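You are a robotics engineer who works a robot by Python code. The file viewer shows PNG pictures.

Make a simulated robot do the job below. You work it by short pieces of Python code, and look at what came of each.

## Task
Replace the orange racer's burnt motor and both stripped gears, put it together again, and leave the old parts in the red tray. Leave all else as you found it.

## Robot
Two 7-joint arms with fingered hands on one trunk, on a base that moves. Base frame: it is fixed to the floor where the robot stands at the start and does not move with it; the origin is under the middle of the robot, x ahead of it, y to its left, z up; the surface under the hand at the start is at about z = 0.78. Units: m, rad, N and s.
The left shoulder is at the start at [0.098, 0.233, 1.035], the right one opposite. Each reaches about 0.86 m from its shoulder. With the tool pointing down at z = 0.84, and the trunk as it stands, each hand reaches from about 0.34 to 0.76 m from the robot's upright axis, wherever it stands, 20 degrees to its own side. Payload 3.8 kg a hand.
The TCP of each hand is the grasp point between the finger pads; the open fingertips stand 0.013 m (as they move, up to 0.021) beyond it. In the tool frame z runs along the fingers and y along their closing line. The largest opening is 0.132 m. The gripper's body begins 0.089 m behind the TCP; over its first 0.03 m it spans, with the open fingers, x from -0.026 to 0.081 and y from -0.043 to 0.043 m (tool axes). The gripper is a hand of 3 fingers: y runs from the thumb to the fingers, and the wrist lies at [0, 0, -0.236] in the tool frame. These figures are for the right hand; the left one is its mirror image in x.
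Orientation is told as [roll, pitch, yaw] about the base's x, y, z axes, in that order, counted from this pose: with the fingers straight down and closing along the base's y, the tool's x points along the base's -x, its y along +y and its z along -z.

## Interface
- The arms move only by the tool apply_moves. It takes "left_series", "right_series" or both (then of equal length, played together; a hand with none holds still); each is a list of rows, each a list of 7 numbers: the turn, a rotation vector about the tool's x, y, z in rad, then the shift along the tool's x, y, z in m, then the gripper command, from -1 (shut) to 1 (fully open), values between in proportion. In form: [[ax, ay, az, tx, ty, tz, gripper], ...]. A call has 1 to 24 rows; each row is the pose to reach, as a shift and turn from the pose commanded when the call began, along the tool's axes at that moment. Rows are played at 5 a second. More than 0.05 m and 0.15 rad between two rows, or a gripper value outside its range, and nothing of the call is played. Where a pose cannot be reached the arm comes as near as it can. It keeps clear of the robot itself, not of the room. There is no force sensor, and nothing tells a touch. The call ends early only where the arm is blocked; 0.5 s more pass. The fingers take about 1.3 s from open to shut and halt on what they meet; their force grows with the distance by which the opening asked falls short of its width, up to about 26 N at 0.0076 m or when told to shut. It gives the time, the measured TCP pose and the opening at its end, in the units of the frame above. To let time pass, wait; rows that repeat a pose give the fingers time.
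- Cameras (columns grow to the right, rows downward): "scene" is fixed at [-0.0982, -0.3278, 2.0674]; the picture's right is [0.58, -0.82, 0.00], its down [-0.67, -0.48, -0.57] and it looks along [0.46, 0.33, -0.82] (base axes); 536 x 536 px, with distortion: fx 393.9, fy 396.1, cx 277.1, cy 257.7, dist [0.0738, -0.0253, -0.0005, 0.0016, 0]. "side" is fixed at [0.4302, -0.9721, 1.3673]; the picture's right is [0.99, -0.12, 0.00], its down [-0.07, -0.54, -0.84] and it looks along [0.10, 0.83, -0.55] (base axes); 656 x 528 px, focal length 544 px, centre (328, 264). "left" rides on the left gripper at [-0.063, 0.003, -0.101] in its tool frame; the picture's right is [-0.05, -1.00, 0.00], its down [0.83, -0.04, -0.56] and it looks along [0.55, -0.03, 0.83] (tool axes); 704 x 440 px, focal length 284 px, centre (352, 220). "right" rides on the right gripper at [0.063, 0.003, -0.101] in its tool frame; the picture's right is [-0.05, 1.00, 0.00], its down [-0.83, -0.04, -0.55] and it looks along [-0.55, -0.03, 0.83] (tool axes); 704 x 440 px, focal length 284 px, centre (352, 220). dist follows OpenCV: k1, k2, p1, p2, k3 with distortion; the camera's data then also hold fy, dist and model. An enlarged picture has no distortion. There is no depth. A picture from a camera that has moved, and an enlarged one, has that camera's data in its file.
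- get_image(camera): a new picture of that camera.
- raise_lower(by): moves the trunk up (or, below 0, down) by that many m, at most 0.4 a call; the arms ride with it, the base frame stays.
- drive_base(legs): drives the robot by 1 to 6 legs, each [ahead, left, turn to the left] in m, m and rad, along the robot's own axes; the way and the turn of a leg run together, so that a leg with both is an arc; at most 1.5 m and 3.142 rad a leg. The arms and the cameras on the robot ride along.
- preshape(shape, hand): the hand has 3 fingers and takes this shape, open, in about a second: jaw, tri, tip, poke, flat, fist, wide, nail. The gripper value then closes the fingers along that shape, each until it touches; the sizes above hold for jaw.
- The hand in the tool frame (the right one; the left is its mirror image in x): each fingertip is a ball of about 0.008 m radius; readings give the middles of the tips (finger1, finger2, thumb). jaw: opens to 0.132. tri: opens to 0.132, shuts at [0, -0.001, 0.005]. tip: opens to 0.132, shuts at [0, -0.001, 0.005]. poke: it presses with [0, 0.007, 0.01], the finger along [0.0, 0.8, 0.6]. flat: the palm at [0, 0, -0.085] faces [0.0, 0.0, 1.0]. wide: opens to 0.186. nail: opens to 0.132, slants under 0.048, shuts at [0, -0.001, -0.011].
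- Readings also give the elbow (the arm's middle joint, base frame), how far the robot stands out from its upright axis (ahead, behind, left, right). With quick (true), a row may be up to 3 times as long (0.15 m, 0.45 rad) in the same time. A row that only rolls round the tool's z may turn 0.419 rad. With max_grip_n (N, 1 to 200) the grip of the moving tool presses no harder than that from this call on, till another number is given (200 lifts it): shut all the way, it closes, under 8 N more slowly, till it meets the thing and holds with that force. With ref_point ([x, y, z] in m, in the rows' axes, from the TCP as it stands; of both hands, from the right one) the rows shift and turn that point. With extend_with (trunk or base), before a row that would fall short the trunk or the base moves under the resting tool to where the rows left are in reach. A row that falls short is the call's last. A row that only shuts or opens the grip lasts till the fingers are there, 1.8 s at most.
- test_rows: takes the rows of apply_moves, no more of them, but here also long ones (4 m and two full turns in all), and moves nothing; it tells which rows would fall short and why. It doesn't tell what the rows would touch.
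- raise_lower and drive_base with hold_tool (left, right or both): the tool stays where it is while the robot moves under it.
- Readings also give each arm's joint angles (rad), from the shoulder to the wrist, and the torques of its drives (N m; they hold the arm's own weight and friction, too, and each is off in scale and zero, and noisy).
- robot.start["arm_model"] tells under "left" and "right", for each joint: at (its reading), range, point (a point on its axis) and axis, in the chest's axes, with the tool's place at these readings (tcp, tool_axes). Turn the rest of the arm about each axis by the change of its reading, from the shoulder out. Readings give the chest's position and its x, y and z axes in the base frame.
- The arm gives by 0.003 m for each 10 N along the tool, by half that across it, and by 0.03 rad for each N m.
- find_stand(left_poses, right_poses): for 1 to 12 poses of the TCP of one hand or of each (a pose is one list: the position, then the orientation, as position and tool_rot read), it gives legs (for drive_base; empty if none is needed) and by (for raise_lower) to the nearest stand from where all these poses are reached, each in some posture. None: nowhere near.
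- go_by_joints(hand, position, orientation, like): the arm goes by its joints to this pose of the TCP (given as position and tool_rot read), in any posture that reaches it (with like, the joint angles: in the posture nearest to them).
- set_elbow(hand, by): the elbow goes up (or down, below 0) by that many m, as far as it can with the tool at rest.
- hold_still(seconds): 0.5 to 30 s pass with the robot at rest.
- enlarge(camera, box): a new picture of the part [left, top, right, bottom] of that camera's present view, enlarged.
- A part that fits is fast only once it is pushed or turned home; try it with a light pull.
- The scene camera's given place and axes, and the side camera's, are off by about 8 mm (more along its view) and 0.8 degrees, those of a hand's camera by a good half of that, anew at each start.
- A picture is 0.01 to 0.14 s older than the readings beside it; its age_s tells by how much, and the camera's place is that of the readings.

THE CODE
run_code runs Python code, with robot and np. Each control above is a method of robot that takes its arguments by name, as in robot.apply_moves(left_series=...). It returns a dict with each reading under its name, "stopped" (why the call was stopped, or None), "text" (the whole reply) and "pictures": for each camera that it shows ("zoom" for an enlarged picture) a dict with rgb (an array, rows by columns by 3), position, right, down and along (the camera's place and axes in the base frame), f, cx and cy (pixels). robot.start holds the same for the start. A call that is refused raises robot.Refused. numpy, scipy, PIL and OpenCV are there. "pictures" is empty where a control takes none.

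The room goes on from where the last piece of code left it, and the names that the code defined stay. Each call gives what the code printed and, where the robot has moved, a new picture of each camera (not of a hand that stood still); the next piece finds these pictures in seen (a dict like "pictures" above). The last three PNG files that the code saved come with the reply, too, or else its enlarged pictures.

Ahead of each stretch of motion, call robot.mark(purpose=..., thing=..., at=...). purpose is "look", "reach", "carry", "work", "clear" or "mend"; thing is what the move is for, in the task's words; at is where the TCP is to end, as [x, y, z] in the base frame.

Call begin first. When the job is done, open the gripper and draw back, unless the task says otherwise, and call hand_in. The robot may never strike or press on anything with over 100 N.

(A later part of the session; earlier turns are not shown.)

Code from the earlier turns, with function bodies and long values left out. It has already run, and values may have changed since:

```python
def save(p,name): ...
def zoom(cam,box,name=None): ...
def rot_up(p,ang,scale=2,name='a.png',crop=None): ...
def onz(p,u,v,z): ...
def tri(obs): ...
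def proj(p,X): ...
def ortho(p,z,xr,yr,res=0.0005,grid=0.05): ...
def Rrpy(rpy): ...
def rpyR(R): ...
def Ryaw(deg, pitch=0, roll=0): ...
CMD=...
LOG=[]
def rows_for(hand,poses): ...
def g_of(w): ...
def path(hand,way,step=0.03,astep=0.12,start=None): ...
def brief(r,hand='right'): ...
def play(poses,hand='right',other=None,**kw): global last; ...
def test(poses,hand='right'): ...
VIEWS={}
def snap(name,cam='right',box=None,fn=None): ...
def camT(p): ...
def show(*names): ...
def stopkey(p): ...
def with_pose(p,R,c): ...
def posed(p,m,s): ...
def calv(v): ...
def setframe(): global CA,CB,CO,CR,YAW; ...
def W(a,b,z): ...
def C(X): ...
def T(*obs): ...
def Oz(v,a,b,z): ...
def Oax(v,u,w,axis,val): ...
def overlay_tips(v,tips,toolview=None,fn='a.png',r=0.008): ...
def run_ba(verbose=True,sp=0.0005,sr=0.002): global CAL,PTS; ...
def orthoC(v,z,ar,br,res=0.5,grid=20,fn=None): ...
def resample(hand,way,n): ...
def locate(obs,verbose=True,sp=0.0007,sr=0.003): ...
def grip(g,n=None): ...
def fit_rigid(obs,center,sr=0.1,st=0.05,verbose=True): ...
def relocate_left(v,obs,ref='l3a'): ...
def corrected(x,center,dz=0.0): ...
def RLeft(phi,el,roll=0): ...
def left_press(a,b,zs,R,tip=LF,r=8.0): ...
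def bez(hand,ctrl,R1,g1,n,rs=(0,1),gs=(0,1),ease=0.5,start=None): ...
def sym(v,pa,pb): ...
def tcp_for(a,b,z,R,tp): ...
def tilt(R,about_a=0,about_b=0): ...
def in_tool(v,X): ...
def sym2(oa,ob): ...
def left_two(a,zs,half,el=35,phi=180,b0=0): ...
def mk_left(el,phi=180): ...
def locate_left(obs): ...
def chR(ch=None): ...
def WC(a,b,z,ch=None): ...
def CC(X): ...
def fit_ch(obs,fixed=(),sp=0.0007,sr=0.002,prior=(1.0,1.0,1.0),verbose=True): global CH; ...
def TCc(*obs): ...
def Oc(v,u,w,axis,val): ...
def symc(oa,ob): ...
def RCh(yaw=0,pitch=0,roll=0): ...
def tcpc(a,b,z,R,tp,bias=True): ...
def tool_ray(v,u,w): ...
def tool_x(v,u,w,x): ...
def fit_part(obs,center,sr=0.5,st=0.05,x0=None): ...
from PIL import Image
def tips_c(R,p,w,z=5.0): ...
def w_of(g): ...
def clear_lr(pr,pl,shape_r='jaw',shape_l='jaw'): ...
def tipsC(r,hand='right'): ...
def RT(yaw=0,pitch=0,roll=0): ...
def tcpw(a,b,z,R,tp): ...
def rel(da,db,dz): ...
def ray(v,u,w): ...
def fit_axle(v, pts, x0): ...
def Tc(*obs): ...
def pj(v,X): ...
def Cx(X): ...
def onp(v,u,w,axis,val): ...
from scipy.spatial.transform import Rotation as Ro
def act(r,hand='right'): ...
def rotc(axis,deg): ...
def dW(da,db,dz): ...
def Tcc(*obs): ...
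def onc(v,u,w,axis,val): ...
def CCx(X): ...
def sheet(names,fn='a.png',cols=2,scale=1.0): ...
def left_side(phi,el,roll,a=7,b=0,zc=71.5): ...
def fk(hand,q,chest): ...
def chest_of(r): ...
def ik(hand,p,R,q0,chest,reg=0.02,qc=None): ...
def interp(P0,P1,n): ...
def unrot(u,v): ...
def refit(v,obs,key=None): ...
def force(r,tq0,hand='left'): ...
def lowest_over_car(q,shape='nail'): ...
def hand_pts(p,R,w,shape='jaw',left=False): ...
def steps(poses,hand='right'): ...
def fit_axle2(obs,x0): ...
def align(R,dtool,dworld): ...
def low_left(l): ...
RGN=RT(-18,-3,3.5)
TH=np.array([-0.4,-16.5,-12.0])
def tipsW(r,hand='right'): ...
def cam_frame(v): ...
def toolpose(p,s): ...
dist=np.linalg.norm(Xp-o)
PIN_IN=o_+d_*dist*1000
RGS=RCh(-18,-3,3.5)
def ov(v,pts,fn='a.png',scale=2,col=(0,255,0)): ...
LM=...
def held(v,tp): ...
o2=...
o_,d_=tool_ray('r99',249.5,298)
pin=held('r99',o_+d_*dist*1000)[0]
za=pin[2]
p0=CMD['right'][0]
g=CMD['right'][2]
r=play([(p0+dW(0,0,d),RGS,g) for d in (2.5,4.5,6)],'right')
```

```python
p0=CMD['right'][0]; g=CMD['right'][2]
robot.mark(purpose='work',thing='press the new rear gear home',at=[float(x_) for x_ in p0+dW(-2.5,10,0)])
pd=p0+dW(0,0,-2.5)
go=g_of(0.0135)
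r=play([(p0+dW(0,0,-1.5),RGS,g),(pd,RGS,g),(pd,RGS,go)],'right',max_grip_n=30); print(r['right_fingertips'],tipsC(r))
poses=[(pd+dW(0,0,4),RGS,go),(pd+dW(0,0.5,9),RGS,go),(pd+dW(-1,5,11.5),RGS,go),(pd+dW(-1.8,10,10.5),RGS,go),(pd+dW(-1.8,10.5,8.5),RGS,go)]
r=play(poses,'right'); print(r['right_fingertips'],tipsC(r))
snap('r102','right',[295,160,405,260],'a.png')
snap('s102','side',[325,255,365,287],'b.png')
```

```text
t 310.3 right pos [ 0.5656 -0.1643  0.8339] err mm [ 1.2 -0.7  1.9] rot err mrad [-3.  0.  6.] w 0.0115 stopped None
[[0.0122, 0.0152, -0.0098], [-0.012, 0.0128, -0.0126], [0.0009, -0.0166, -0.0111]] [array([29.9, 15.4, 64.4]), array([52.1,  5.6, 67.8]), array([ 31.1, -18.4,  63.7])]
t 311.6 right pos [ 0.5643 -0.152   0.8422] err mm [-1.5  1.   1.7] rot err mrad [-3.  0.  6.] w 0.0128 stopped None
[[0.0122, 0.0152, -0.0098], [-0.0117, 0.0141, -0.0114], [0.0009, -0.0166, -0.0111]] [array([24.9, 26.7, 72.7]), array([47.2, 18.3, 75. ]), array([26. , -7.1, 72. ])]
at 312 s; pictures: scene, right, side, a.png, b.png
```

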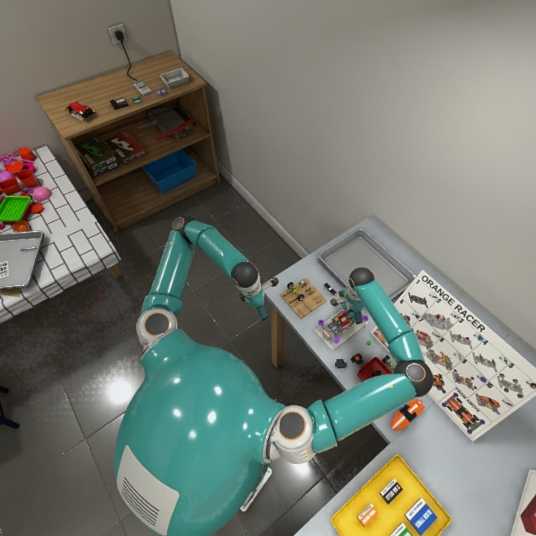

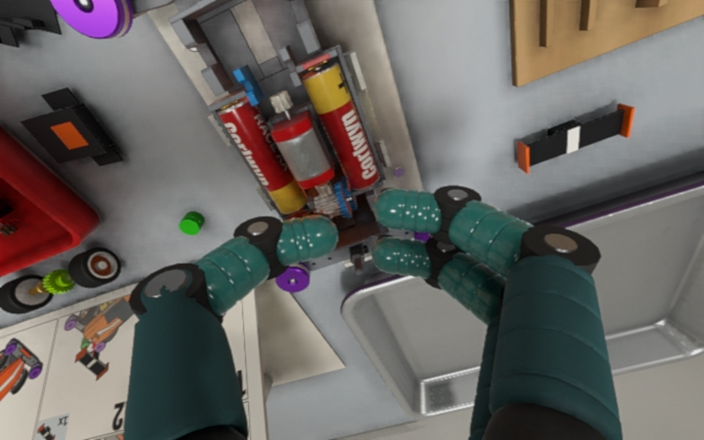

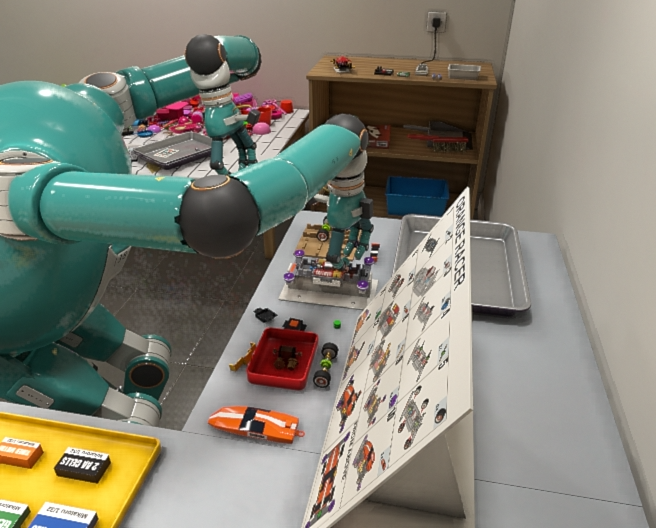

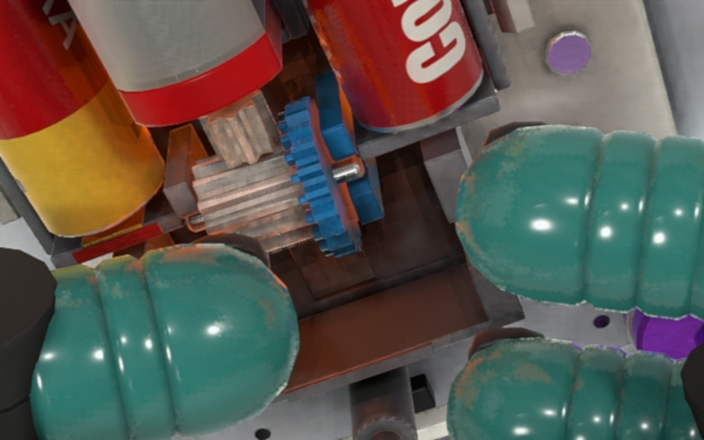

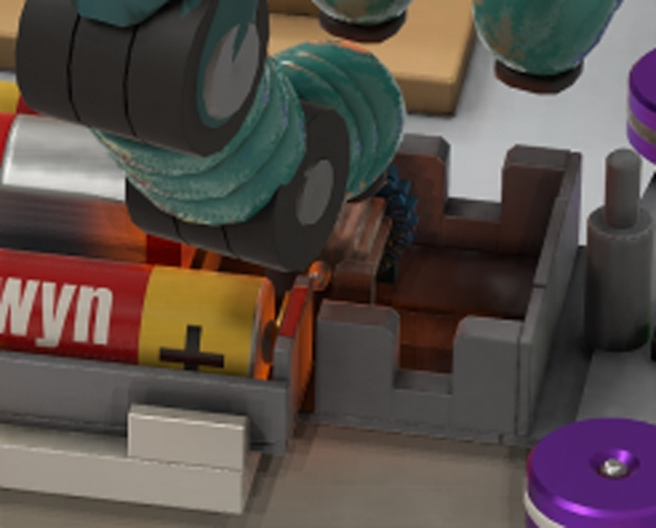

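```python
fit_ch([('r102',(26.9,-22.4,53),73,255),('r102',(28.3,-12.7,53),162,234),('r102',(26.9,-12.7,53),157,223),('r102',(23.1,-10,53.9),165,189),('r102',(23.1,-7.4,53.9),187,180),('r102',(30.6,16,53.5),424,163),('r102',(30.6,19.8,53.5),462,151),('r102',(35,10,53.9),383,216),('s102','RR',612,467),('s102',(61,0,66.8),624,156)],fixed=[('r102','scrRL',569,53)])
print('pin side',onc('s102',318,273,1,-9.9),'pins hand',onc('r102',187,224,2,52.5),onc('r102',363,166,2,52.5),Tcc(('s102',318,273),('r102',187,224)))
print('nail front edge',[onc('r102',u,v,2,63.3) for u,v in [(195,240),(235,234),(268,255)]])
```

```text
chassis [ 0.23  0.72 -0.84] res [ 0. -2.  0. -1. -1. -0. -1.  2. -0.  2.  1. -0. -2. -0.  2.  1. -0. -3. -0.  1.  2. -2.]
  right rot mrad [1.7 1.2 1.2] shift [0.45 0.15 1.24]
pin side [28.4 -9.9 53.3] pins hand [ 28.6 -10.   52.5] [29.1  9.8 52.5] (array([28.3, -9.8, 53.1]), [0.08, 0.08])
nail front edge [array([24.2, -6.6, 63.3]), array([25.1, -2.8, 63.3]), array([28.6, -0.8, 63.3])]
at 312 s; pictures: none, as the robot has not moved
```

```python
p0=CMD['right'][0]; go=CMD['right'][2]
tq0=np.array(r['right_joint torques'])
poses=[(p0+dW(0,1,-d),RGS,go) for d in (2.5,5,7.5,9.5,11)]
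r=play(poses,'right'); print(r['right_fingertips'],tipsC(r),force(r,tq0,'right'))
snap('r103','right',[295,160,405,260],'a.png')
snap('s103','side',[325,255,365,287],'b.png')
```

```text
t 312.8 right pos [ 0.5651 -0.1529  0.8335] err mm [-1.  -0.8  4. ] rot err mrad [-3.  2.  2.] w 0.0136 stopped None
[[0.0122, 0.0152, -0.0098], [-0.0117, 0.0141, -0.0114], [0.0, -0.0148, -0.013]] [array([25.5, 25.5, 64. ]), array([47.9, 17.2, 66.2]), array([28. , -6.9, 65.4])] [ 0.6  2.4 -5.2]
at 313 s; pictures: scene, right, side, a.png, b.png
```

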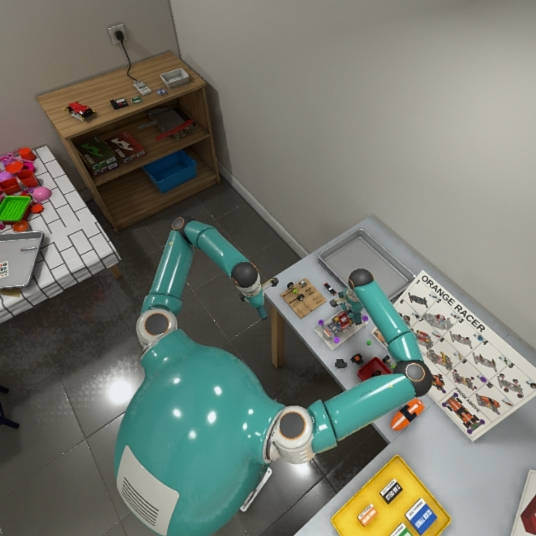

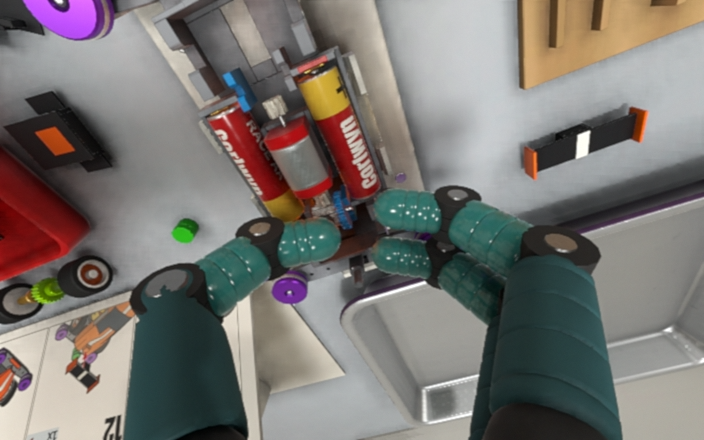

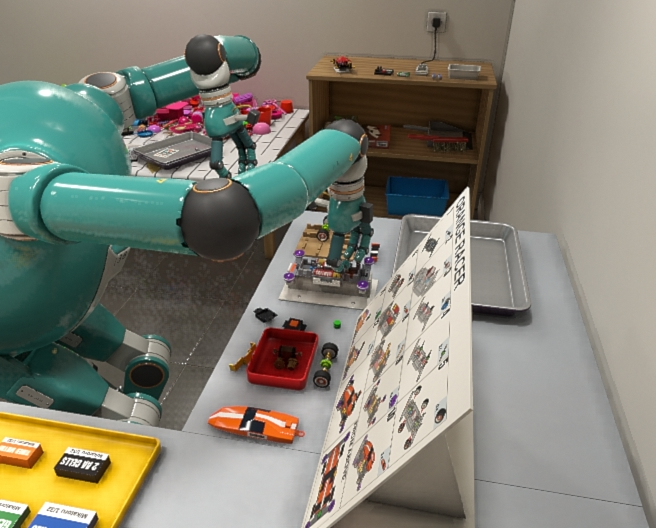

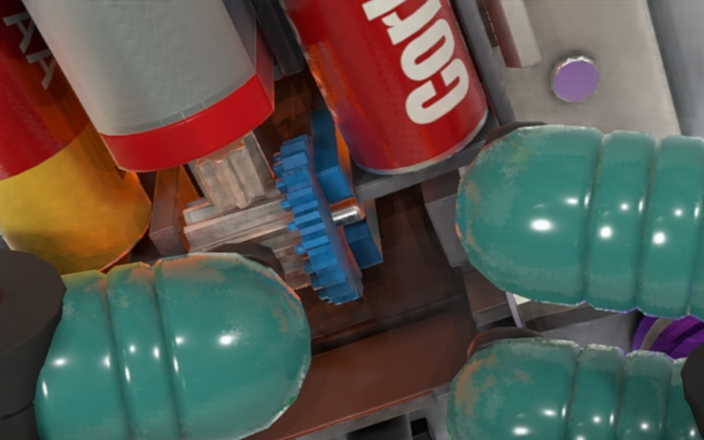

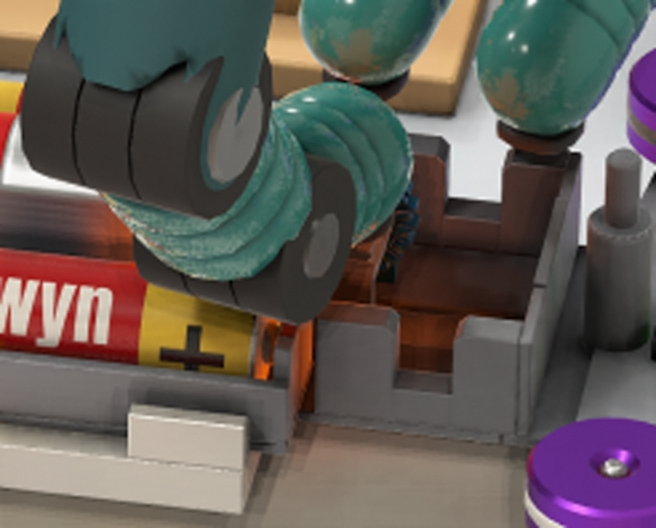

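```python
p0=CMD['right'][0]; go=CMD['right'][2]
robot.mark(purpose='clear',thing='new rear gear, seated',at=[float(x_) for x_ in p0+dW(0,5,25)])
r=play([(p0+dW(0,b_,d),RGS,go) for b_,d in ((0,5),(0,11),(1.5,18),(5,26))],'right')
snap('r104','right',[290,150,380,230],'a.png')
snap('s104','side',[335,255,372,285],'b.png')
Image.fromarray(VIEWS['s61b']['rgb']).save('c.png')
```

```text
t 314.5 right pos [ 0.5674 -0.1472  0.8569] err mm [-0.2  0.1  1.4] rot err mrad [1. 2. 4.] w 0.0127 stopped None
at 315 s; pictures: scene, right, side, a.png, b.png, c.png
```

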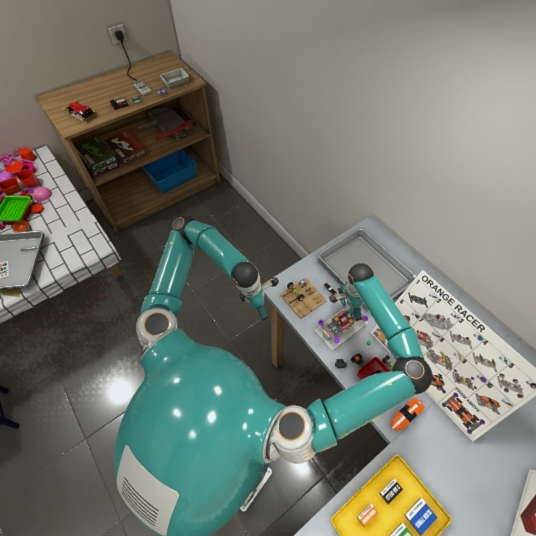

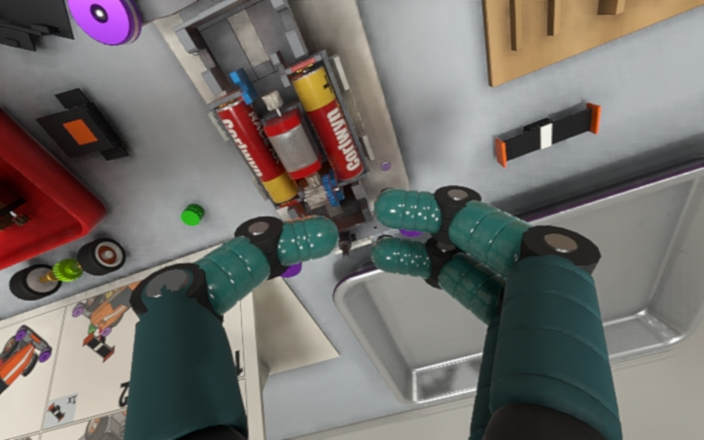

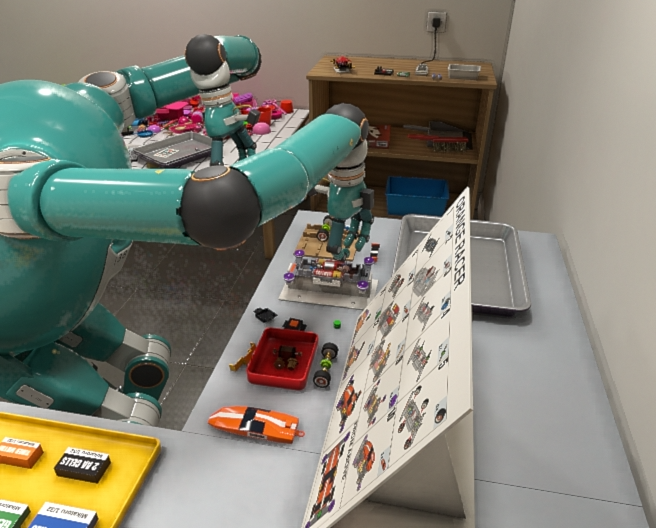

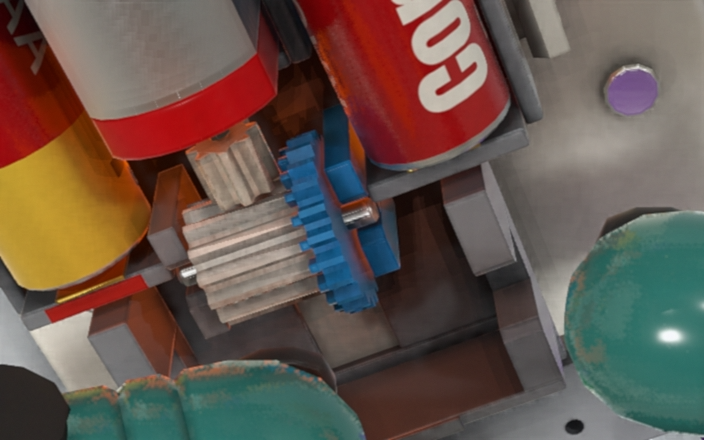

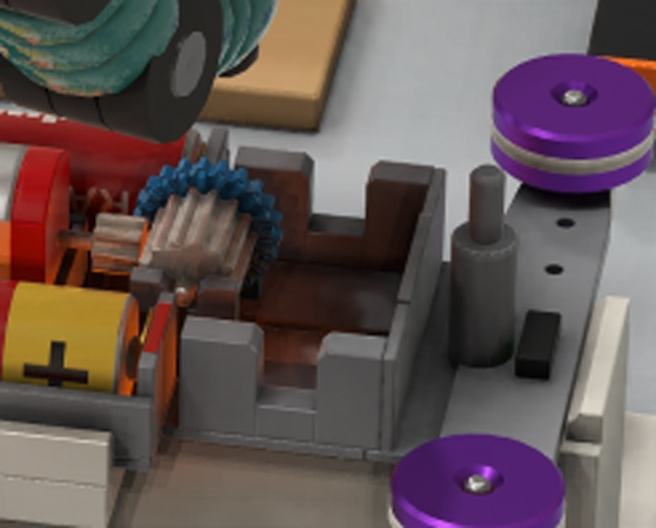

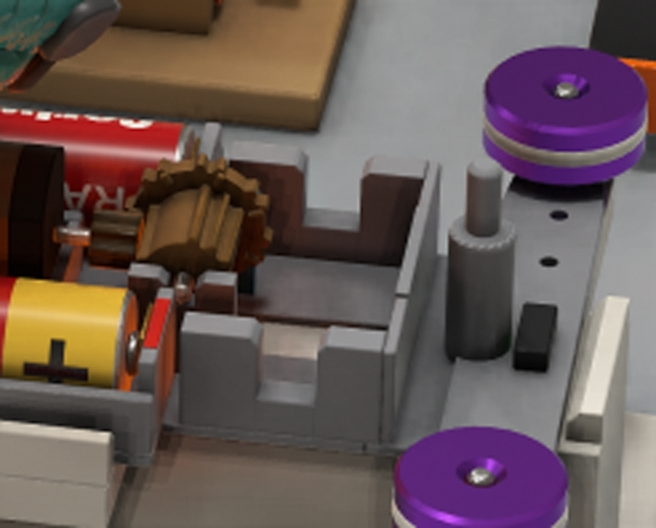

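```python
def rel_h(v,pin,ref,bp=-9.9,br=-22.4): 
    a_=onp(v,*pin,1,bp); b_=onp(v,*ref,1,br); return a_,np.round(a_-b_,1)
print('old rear',rel_h('s61b',(184,291),(143,346)))
print('new before press',rel_h('s102',(318,273),(281,333)))
print('new after press',rel_h('s104',(184,296),(143,350)))
def crop(v,box,scale,fn):
    Image.fromarray(VIEWS[v]['rgb']).crop(box).resize((int((box[2]-box[0])*scale),int((box[3]-box[1])*scale)),Image.BICUBIC).save(fn)
crop('s76',(220,220,340,320),6,'a.png'); crop('s104',(110,220,290,370),4,'b.png'); crop('s55',(280,270,400,370),6,'c.png')
```

```text
old rear (array([28.7, -9.9, 53.2]), array([ 2.5, 12.5, -0.5]))
new before press (array([28.5, -9.9, 53.5]), array([ 2.1, 12.5,  0.2]))
new after press (array([28.8, -9.9, 52.6]), array([ 2.6, 12.5, -0.6]))
at 315 s; pictures: a.png, b.png, c.png
```

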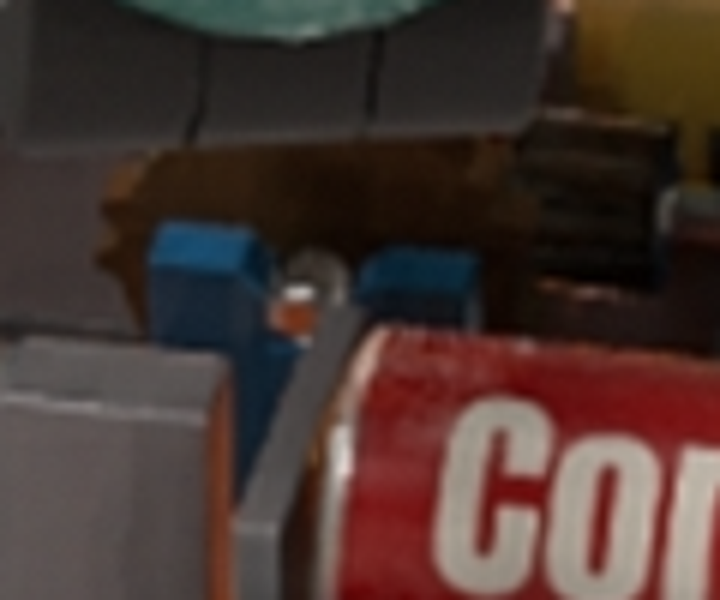

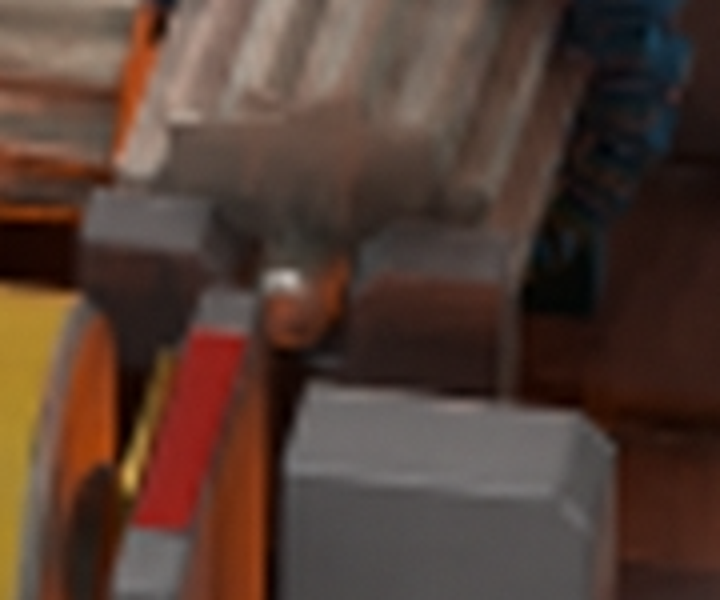

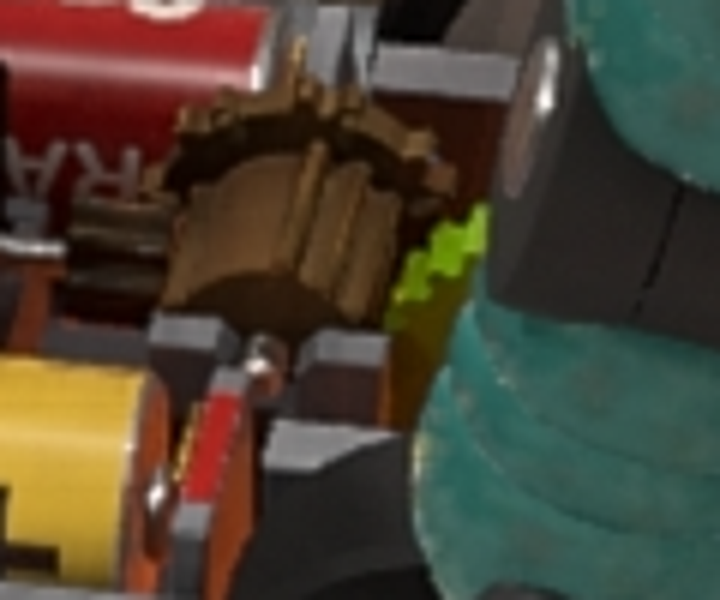

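```python
RGN2=rotc('z',180)@RGN
GN2=np.array([-0.2,214.6,16.3])
pgn2=W(*(GN2+[-0.8,17.3,11.5]))-RGN2@TH/1000
phov=pgn2+dW(0,0,15)
p0=CMD['right'][0]; Rc=CMD['right'][1]; go=CMD['right'][2]
base=bez('right',[p0+dW(0,25,30),W(0,215,110),phov],Rc,go,24,ease=0.3)
def turn_z(base,R_from,R_to,deg,rs=(0,1)):
    n=len(base); out=[]
    rv=Ro.from_matrix(R_from.T@rotc('z',-deg)@R_to).as_rotvec()
    for i,(p_,_,g_) in enumerate(base):
        u=np.clip(((i+1)/n-rs[0])/(rs[1]-rs[0]),0,1)
        out.append((p_,rotc('z',deg*u)@R_from@Ro.from_rotvec(rv*u).as_matrix(),g_))
    return out
poses=turn_z(base,Rc,RGN2,-180,rs=(0,0.93))
print(steps(poses),[lowest_over_car(q) for q in poses],np.round(poses[-1][1]-RGN2,4).max())
print([tuple(np.round(C(q[0])).astype(int).tolist()) for q in poses])
Pn,rn=hand_pts(pgn2,RGN2,13.5,'nail')
for bw in (171,233): 
    m_=np.abs(Pn[:,1]-bw)<6+rn*0.7; print(bw,(np.hypot(Pn[m_,0]+47.5,Pn[m_,2]-19)-13-rn[m_]).min())
t=robot.test_rows(right_series=rows_for('right',poses)); print(t['text'][:300])
```

```text
(np.float64(0.011424467992766581), np.float64(0.14055043307869983)) [81.1, 84.9, 88.0, 90.5, 92.6, 97.1, None, None, None, None, None, None, None, None, None, None, None, None, None, None, None, None, None, None] -0.0
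[(34, 20, 80), (33, 27, 84), (32, 35, 87), (31, 44, 90), (29, 53, 92), (28, 63, 93), (26, 73, 94), (24, 84, 95), (22, 94, 96), (20, 106, 96), (18, 117, 95), (16, 128, 94), (13, 139, 92), (11, 150, 90), (9, 160, 87), (6, 171, 84), (4, 180, 80), (2, 189, 75), (0, 197, 69), (-2, 204, 62), (-3, 209, 55), (-5, 213, 47), (-6, 215, 39), (-6, 215, 32)]
171 10.21800362523031
233 24.960011634026444
every row is in reach
right fingertips at the last pose, as now bent (base frame): [[0.591, 0.038, 0.824], [0.572, 0.053, 0.825], [0.599, 0.07, 0.823]]
at 315 s; pictures: scene, side
```

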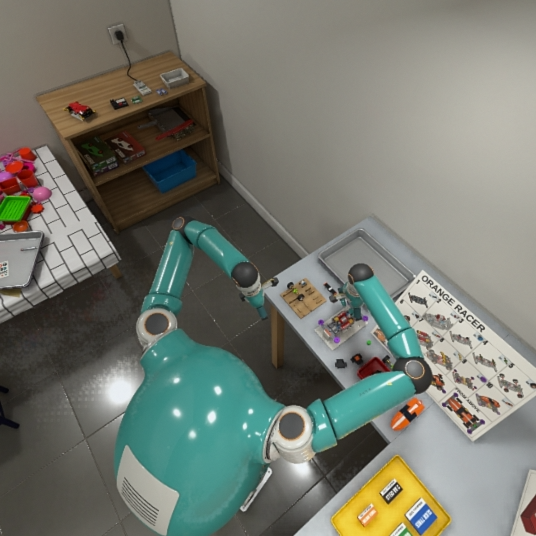

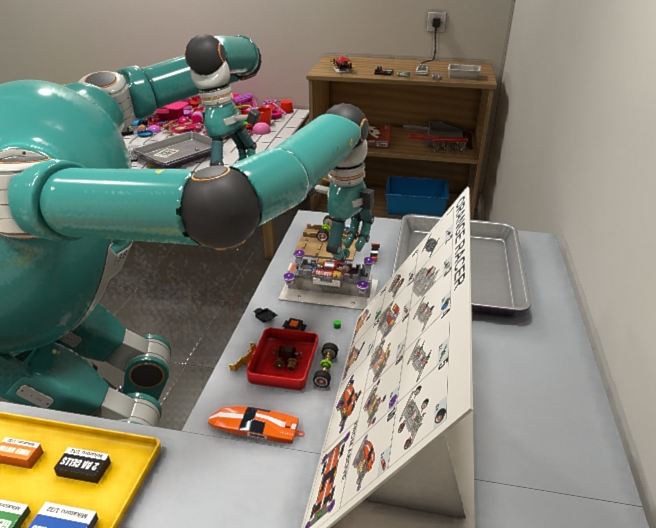

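```python
robot.mark(purpose='reach',thing='new gear for the front',at=[float(x_) for x_ in pgn2])
r=play(poses,'right',max_grip_n=6); print(r['right_fingertips'],tipsW(r),r['right_joint angles'])
snap('r105','right',[305,150,405,250],'a.png')
snap('s105','side',[318,205,368,245],'b.png')
```

```text
t 320.0 right pos [0.5884 0.0565 0.8128] err mm [-1.  -0.2  0.8] rot err mrad [-4. -0. -1.] w 0.0127 stopped None
[[0.0122, 0.0152, -0.0098], [-0.0117, 0.0141, -0.0114], [-0.0004, -0.0161, -0.0108]] [array([  0.2, 197.3,  43.4]), array([-22.1, 206. ,  45.6]), array([ -2.1, 231. ,  42.3])] [2.471, 0.284, -2.131, 0.848, 2.428, -1.326, 3.009]
at 320 s; pictures: scene, right, side, a.png, b.png
```

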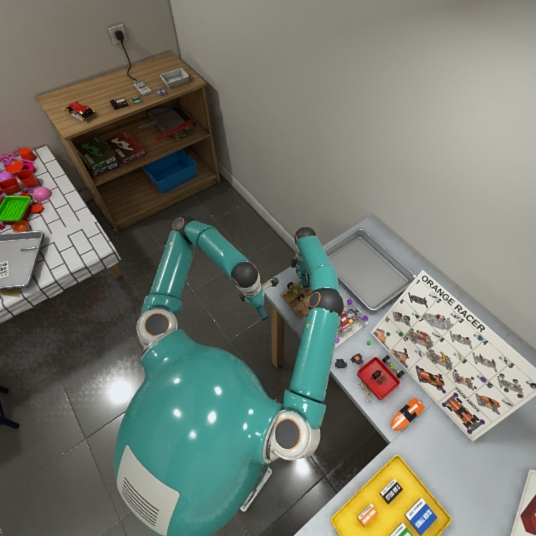

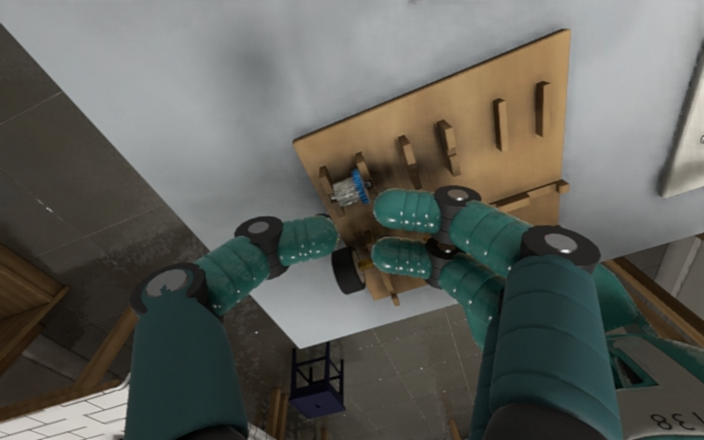

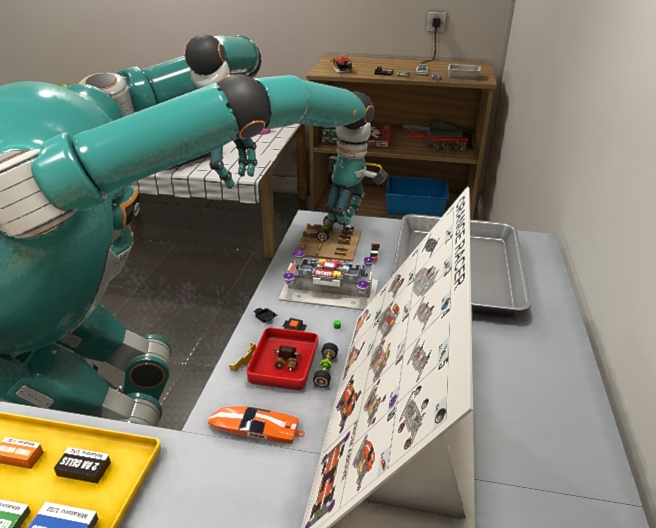

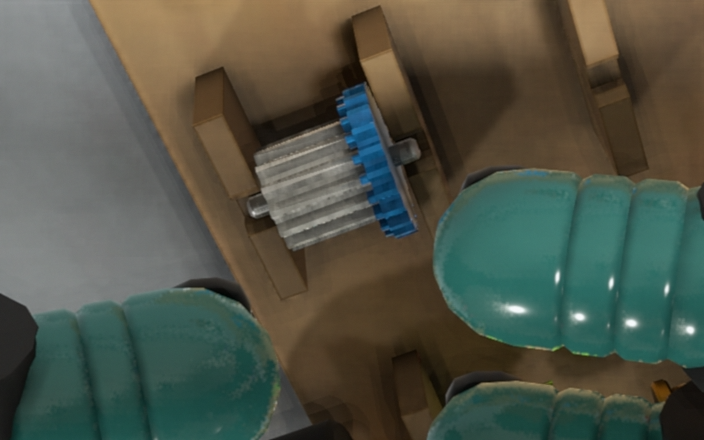

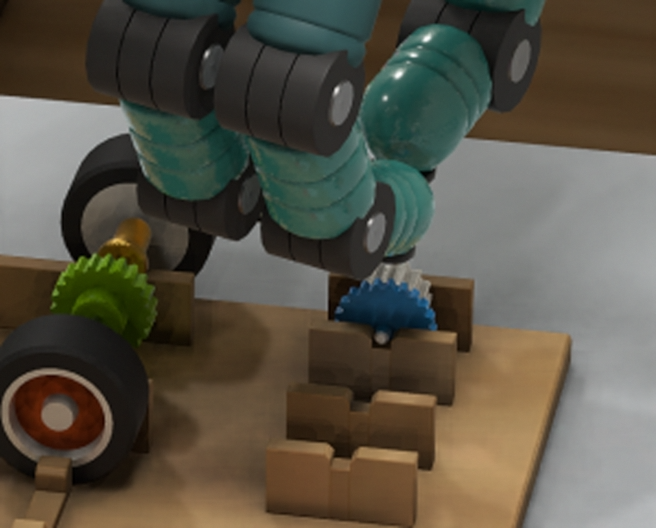

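```python
p0=CMD['right'][0]; g=CMD['right'][2]
pgn2=p0+dW(-1.3,-0.3,16.3-Cx(p0)[2])
poses=[(p0+(pgn2-p0)*t_,RGN2,g) for t_ in (0.35,0.7,0.92,1.0)]+[(pgn2,RGN2,g_of(0.003))]
r=play(poses,'right',max_grip_n=6); print(r['right_fingertips'],tipsW(r))
snap('r106','right',[300,170,410,270],'a.png')
g=CMD['right'][2]
robot.mark(purpose='carry',thing='new front gear to its seat',at=[float(x_) for x_ in WC(-35,0,55)])
r=play([(pgn2+dW(0,0,d),RGN2,g) for d in (2.5,6,11,17)],'right'); print(r['right_fingertips'])
snap('r107','right',[300,170,410,270],'b.png')
snap('s107','side',[318,205,368,245],'c.png')
```

```text
t 321.9 right pos [0.5871 0.0565 0.7967] err mm [-1.  -0.3  0.4] rot err mrad [-2. -1.  1.] w 0.0065 stopped None
[[0.0116, 0.0128, -0.0105], [-0.0121, 0.009, -0.0121], [0.0002, -0.0123, -0.0111]] [array([ -0.9, 199.5,  27.8]), array([-22.1, 210.5,  29.8]), array([ -3.9, 226.8,  26.8])]
t 323.1 right pos [0.5873 0.0569 0.8151] err mm [-0.8  0.1  1.8] rot err mrad [-4. -0.  1.] w 0.0057 stopped None
[[0.0119, 0.0121, -0.0099], [-0.0118, 0.008, -0.0112], [0.0002, -0.0123, -0.0111]]
at 323 s; pictures: scene, right, side, a.png, b.png, c.png
```

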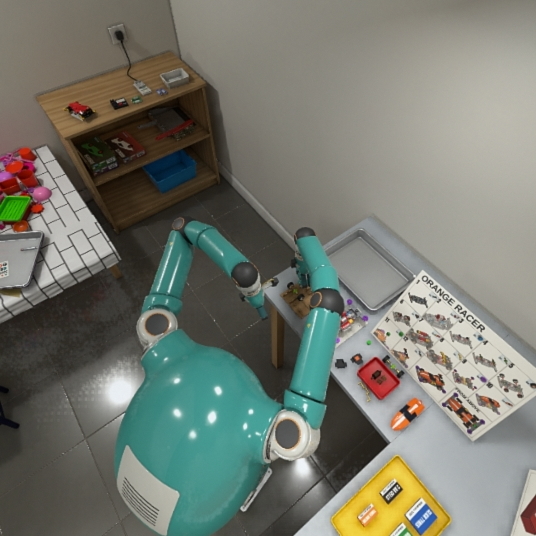

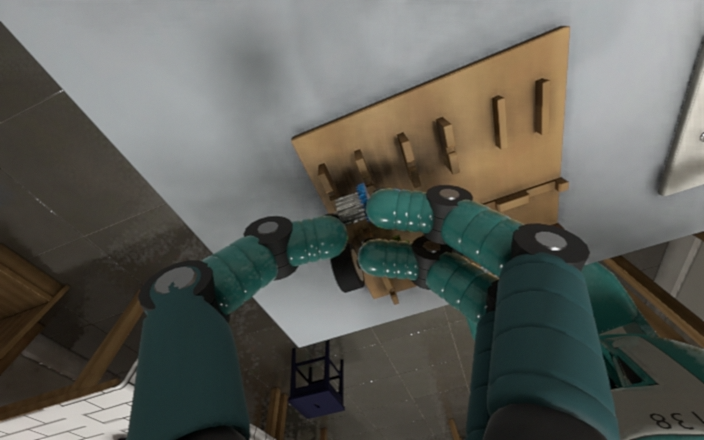

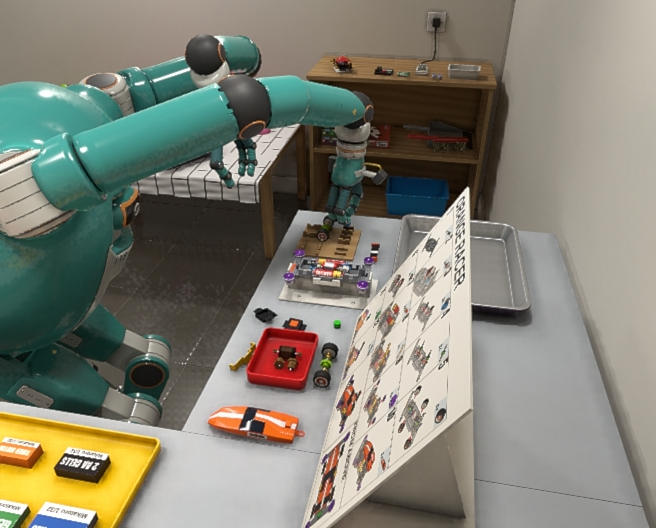

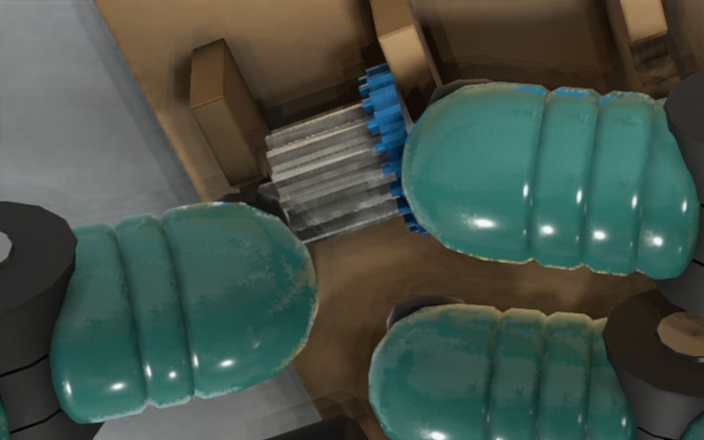

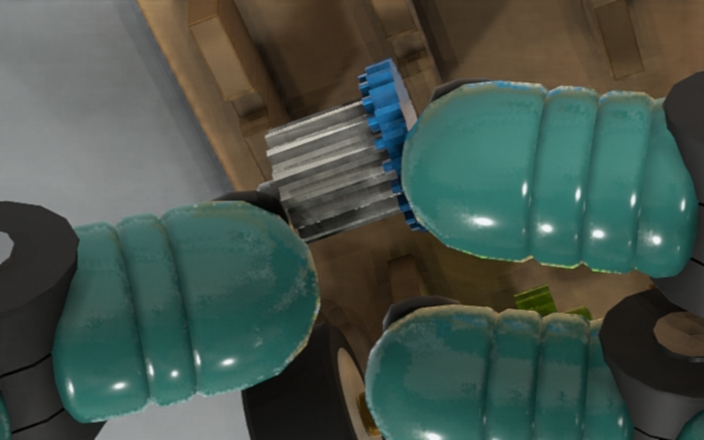

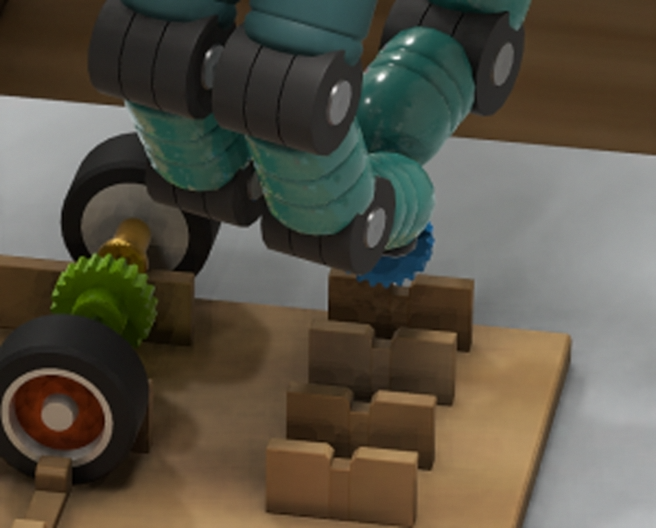

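```python
def at_z(v,u,w,zt):
    o_,d_=tool_ray(v,u,w); return o_+d_*(zt-o_[2])/d_[2]
PIN_IN2=at_z('r107',263,195,-0.5); print(PIN_IN2,PIN_IN)
RGS2=rotc('z',180)@RCh(-18,-3,3.5)
phov=tcpc(-28.8,10.2,52.3+10.5,RGS2,PIN_IN2)
p0=CMD['right'][0]; g=CMD['right'][2]
poses=bez('right',[p0+dW(0,0,62),W(-33,8,122),phov],RGS2,g,17)
print([lowest_over_car(q) for q in poses]); test(poses,'right')
r=play(poses,'right'); print(r['right_fingertips'],r['right_joint angles'])
snap('r108','right',[305,160,395,235],None); ov('r108',[WC(-x_[0],-x_[1],x_[2]) for x_ in LM],'a.png')
snap('r108f','right',[130,0,470,330],'b.png')
snap('s108','side',[280,240,380,310],'c.png')
```

```text
[ 3.1074 -8.5471 -0.5   ] [ 4.939  -9.1661 -0.7635]
[None, None, None, None, None, None, None, None, None, 114.1, 100.2, 96.6, 92.6, 87.8, 80.8, 72.1, 63.8]
every row is in reach
right fingertips at the last pose, as now bent (base frame): [[0.502, -0.153, 0.854], [0.485, -0.135, 0.856], [0.507, -0.126, 0.854]]
t 327.0 right pos [ 0.4978 -0.1348  0.8427] err mm [-1.7  1.6  0.2] rot err mrad [-3.  1. -3.] w 0.0046 stopped None
[[0.0121, 0.011, -0.0112], [-0.0118, 0.008, -0.0112], [-0.0005, -0.0125, -0.0116]] [2.862, 0.824, -2.482, 1.778, 2.423, -0.96, 3.018]
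at 327 s; pictures: scene, right, side, a.png, b.png, c.png
```

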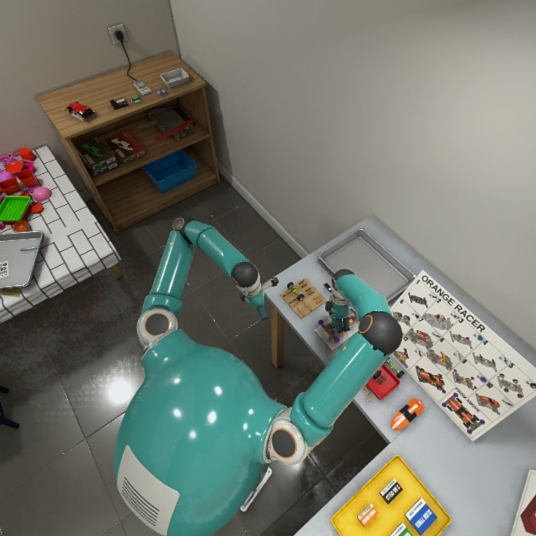

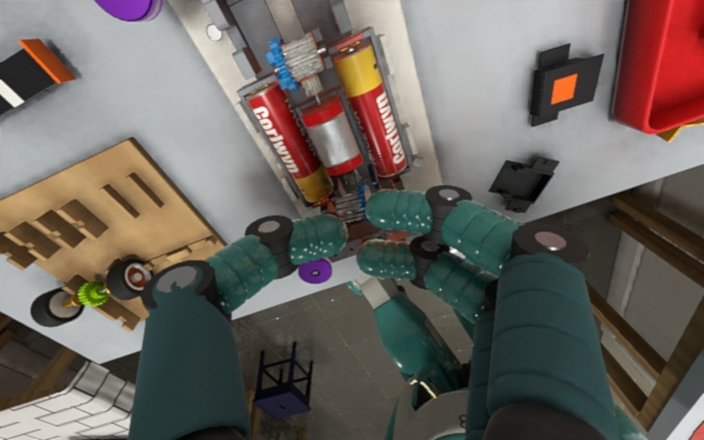

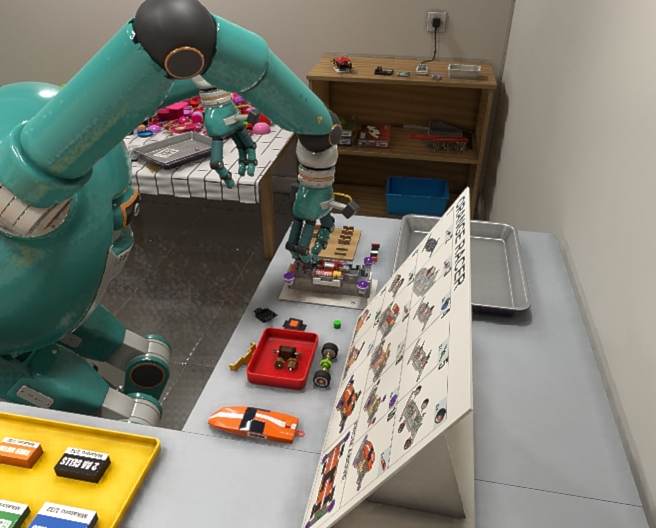

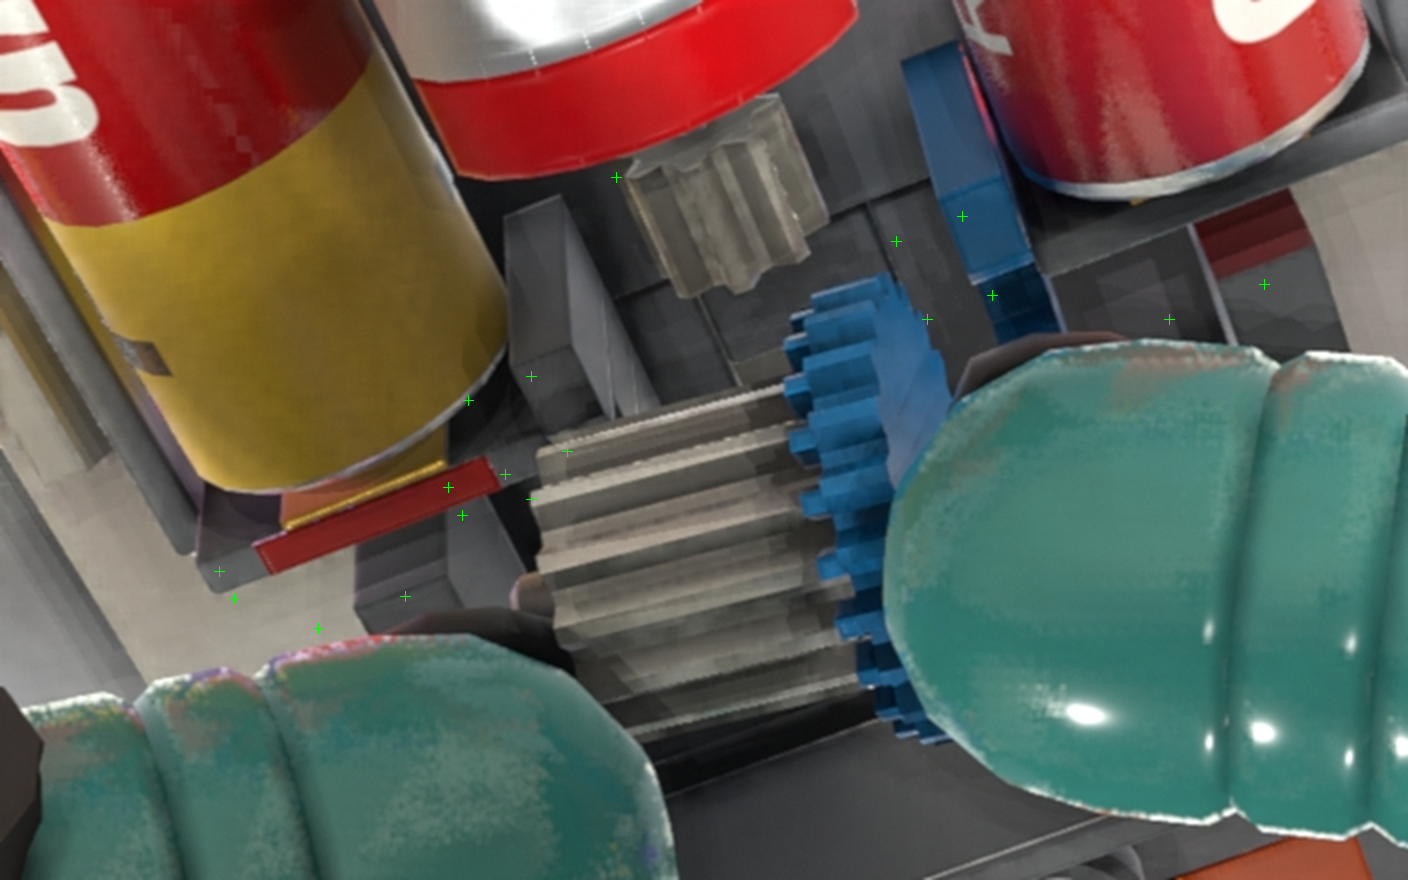

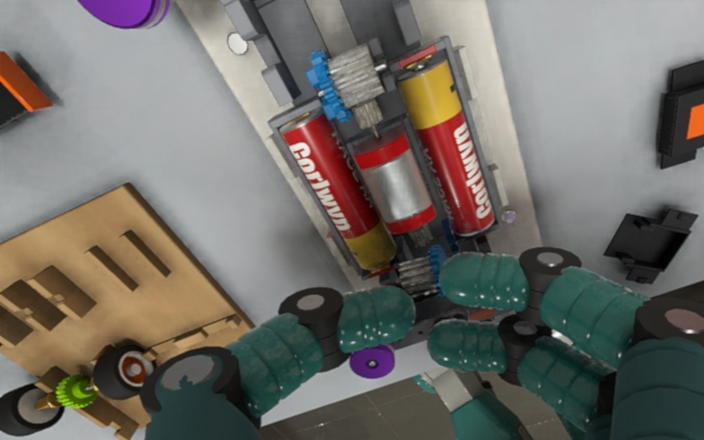

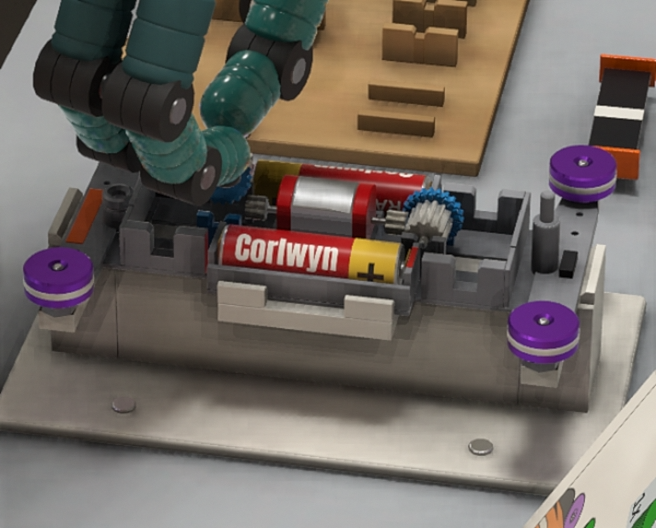

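```python
import inspect
p=snap('r109','right',[305,160,395,235],'a.png')
p=snap('r109w','right',[250,110,450,280],'b.png')
(u,w),_=pj('side' if 'side' in VIEWS else 's71',WC(-28.8,0,58)); print(u,w, [k for k in VIEWS][-30:])
print(CC(CMD['right'][0]), CMD['right'][2])
for l in LOG[-8:]:
    print(l[0], np.round(CC(l[1][0]),1), round(l[1][2],3), l[2].get('right_opening'), l[2].get('time'))
```

```text
404.30563758630234 -98.44713514239069 ['r95b', 'r96', 's96', 'r97', 'r97f', 's97', 'r97g', 'r97h', 'r98', 'r99', 'r100', 's100', 'r101', 's101', 'r102', 's102', 'r103', 's103', 'r104', 's104', 'r105', 's105', 'r106', 'r107', 's107', 'r108', 'r108f', 's108', 'r109', 'r109w']
[-34.4   3.   62.5] -0.9545454545454546
right [35.7 -2.4 52. ] -0.795 None None
right [33.8  8.1 60.5] -0.795 None None
right [33.8  9.1 49.5] -0.795 None None
right [33.7 14.1 75.5] -0.795 None None
right [ -9.7 214.6  32. ] -0.795 None None
right [-11.  214.2  16.3] -0.955 None None
right [-11.  214.2  33.3] -0.955 None None
right [-34.4   3.   62.5] -0.955 None None
at 327 s; pictures: a.png, b.png
```

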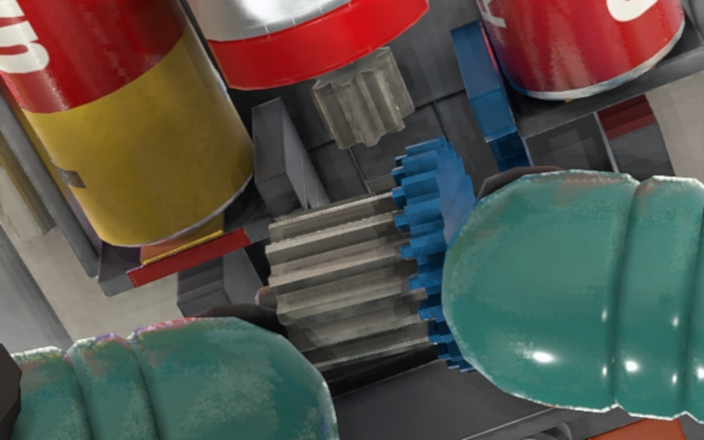

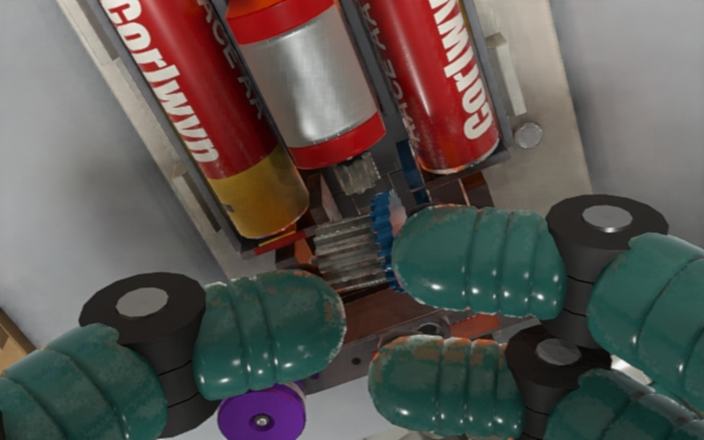

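```python
for k in ['r105','r106','r107','r108','s107','s108','s104','s105']:
    v=VIEWS[k]; print(k, v['rgb'].shape, round(v['f'],1), round(v['cx'],1), round(v['cy'],1), v.get('box'))
Image.fromarray(VIEWS['r107']['rgb']).save('a.png')
Image.fromarray(VIEWS['s108']['rgb']).save('b.png')
Image.fromarray(VIEWS['r106']['rgb']).save('c.png')
```

```text
r105 (440, 704, 3) 1249.2 338.8 308.0 None
r106 (440, 704, 3) 1249.2 338.8 220.0 None
r107 (440, 704, 3) 1249.2 338.8 220.0 None
r108 (440, 704, 3) 1665.6 363.7 352.0 None
s107 (528, 656, 3) 7130.9 131.2 775.7 None
s108 (528, 656, 3) 3565.5 314.9 191.8 None
s104 (528, 656, 3) 8696.3 -80.0 168.0 None
s105 (528, 656, 3) 7130.9 131.2 775.7 None
at 327 s; pictures: a.png, b.png, c.png
```

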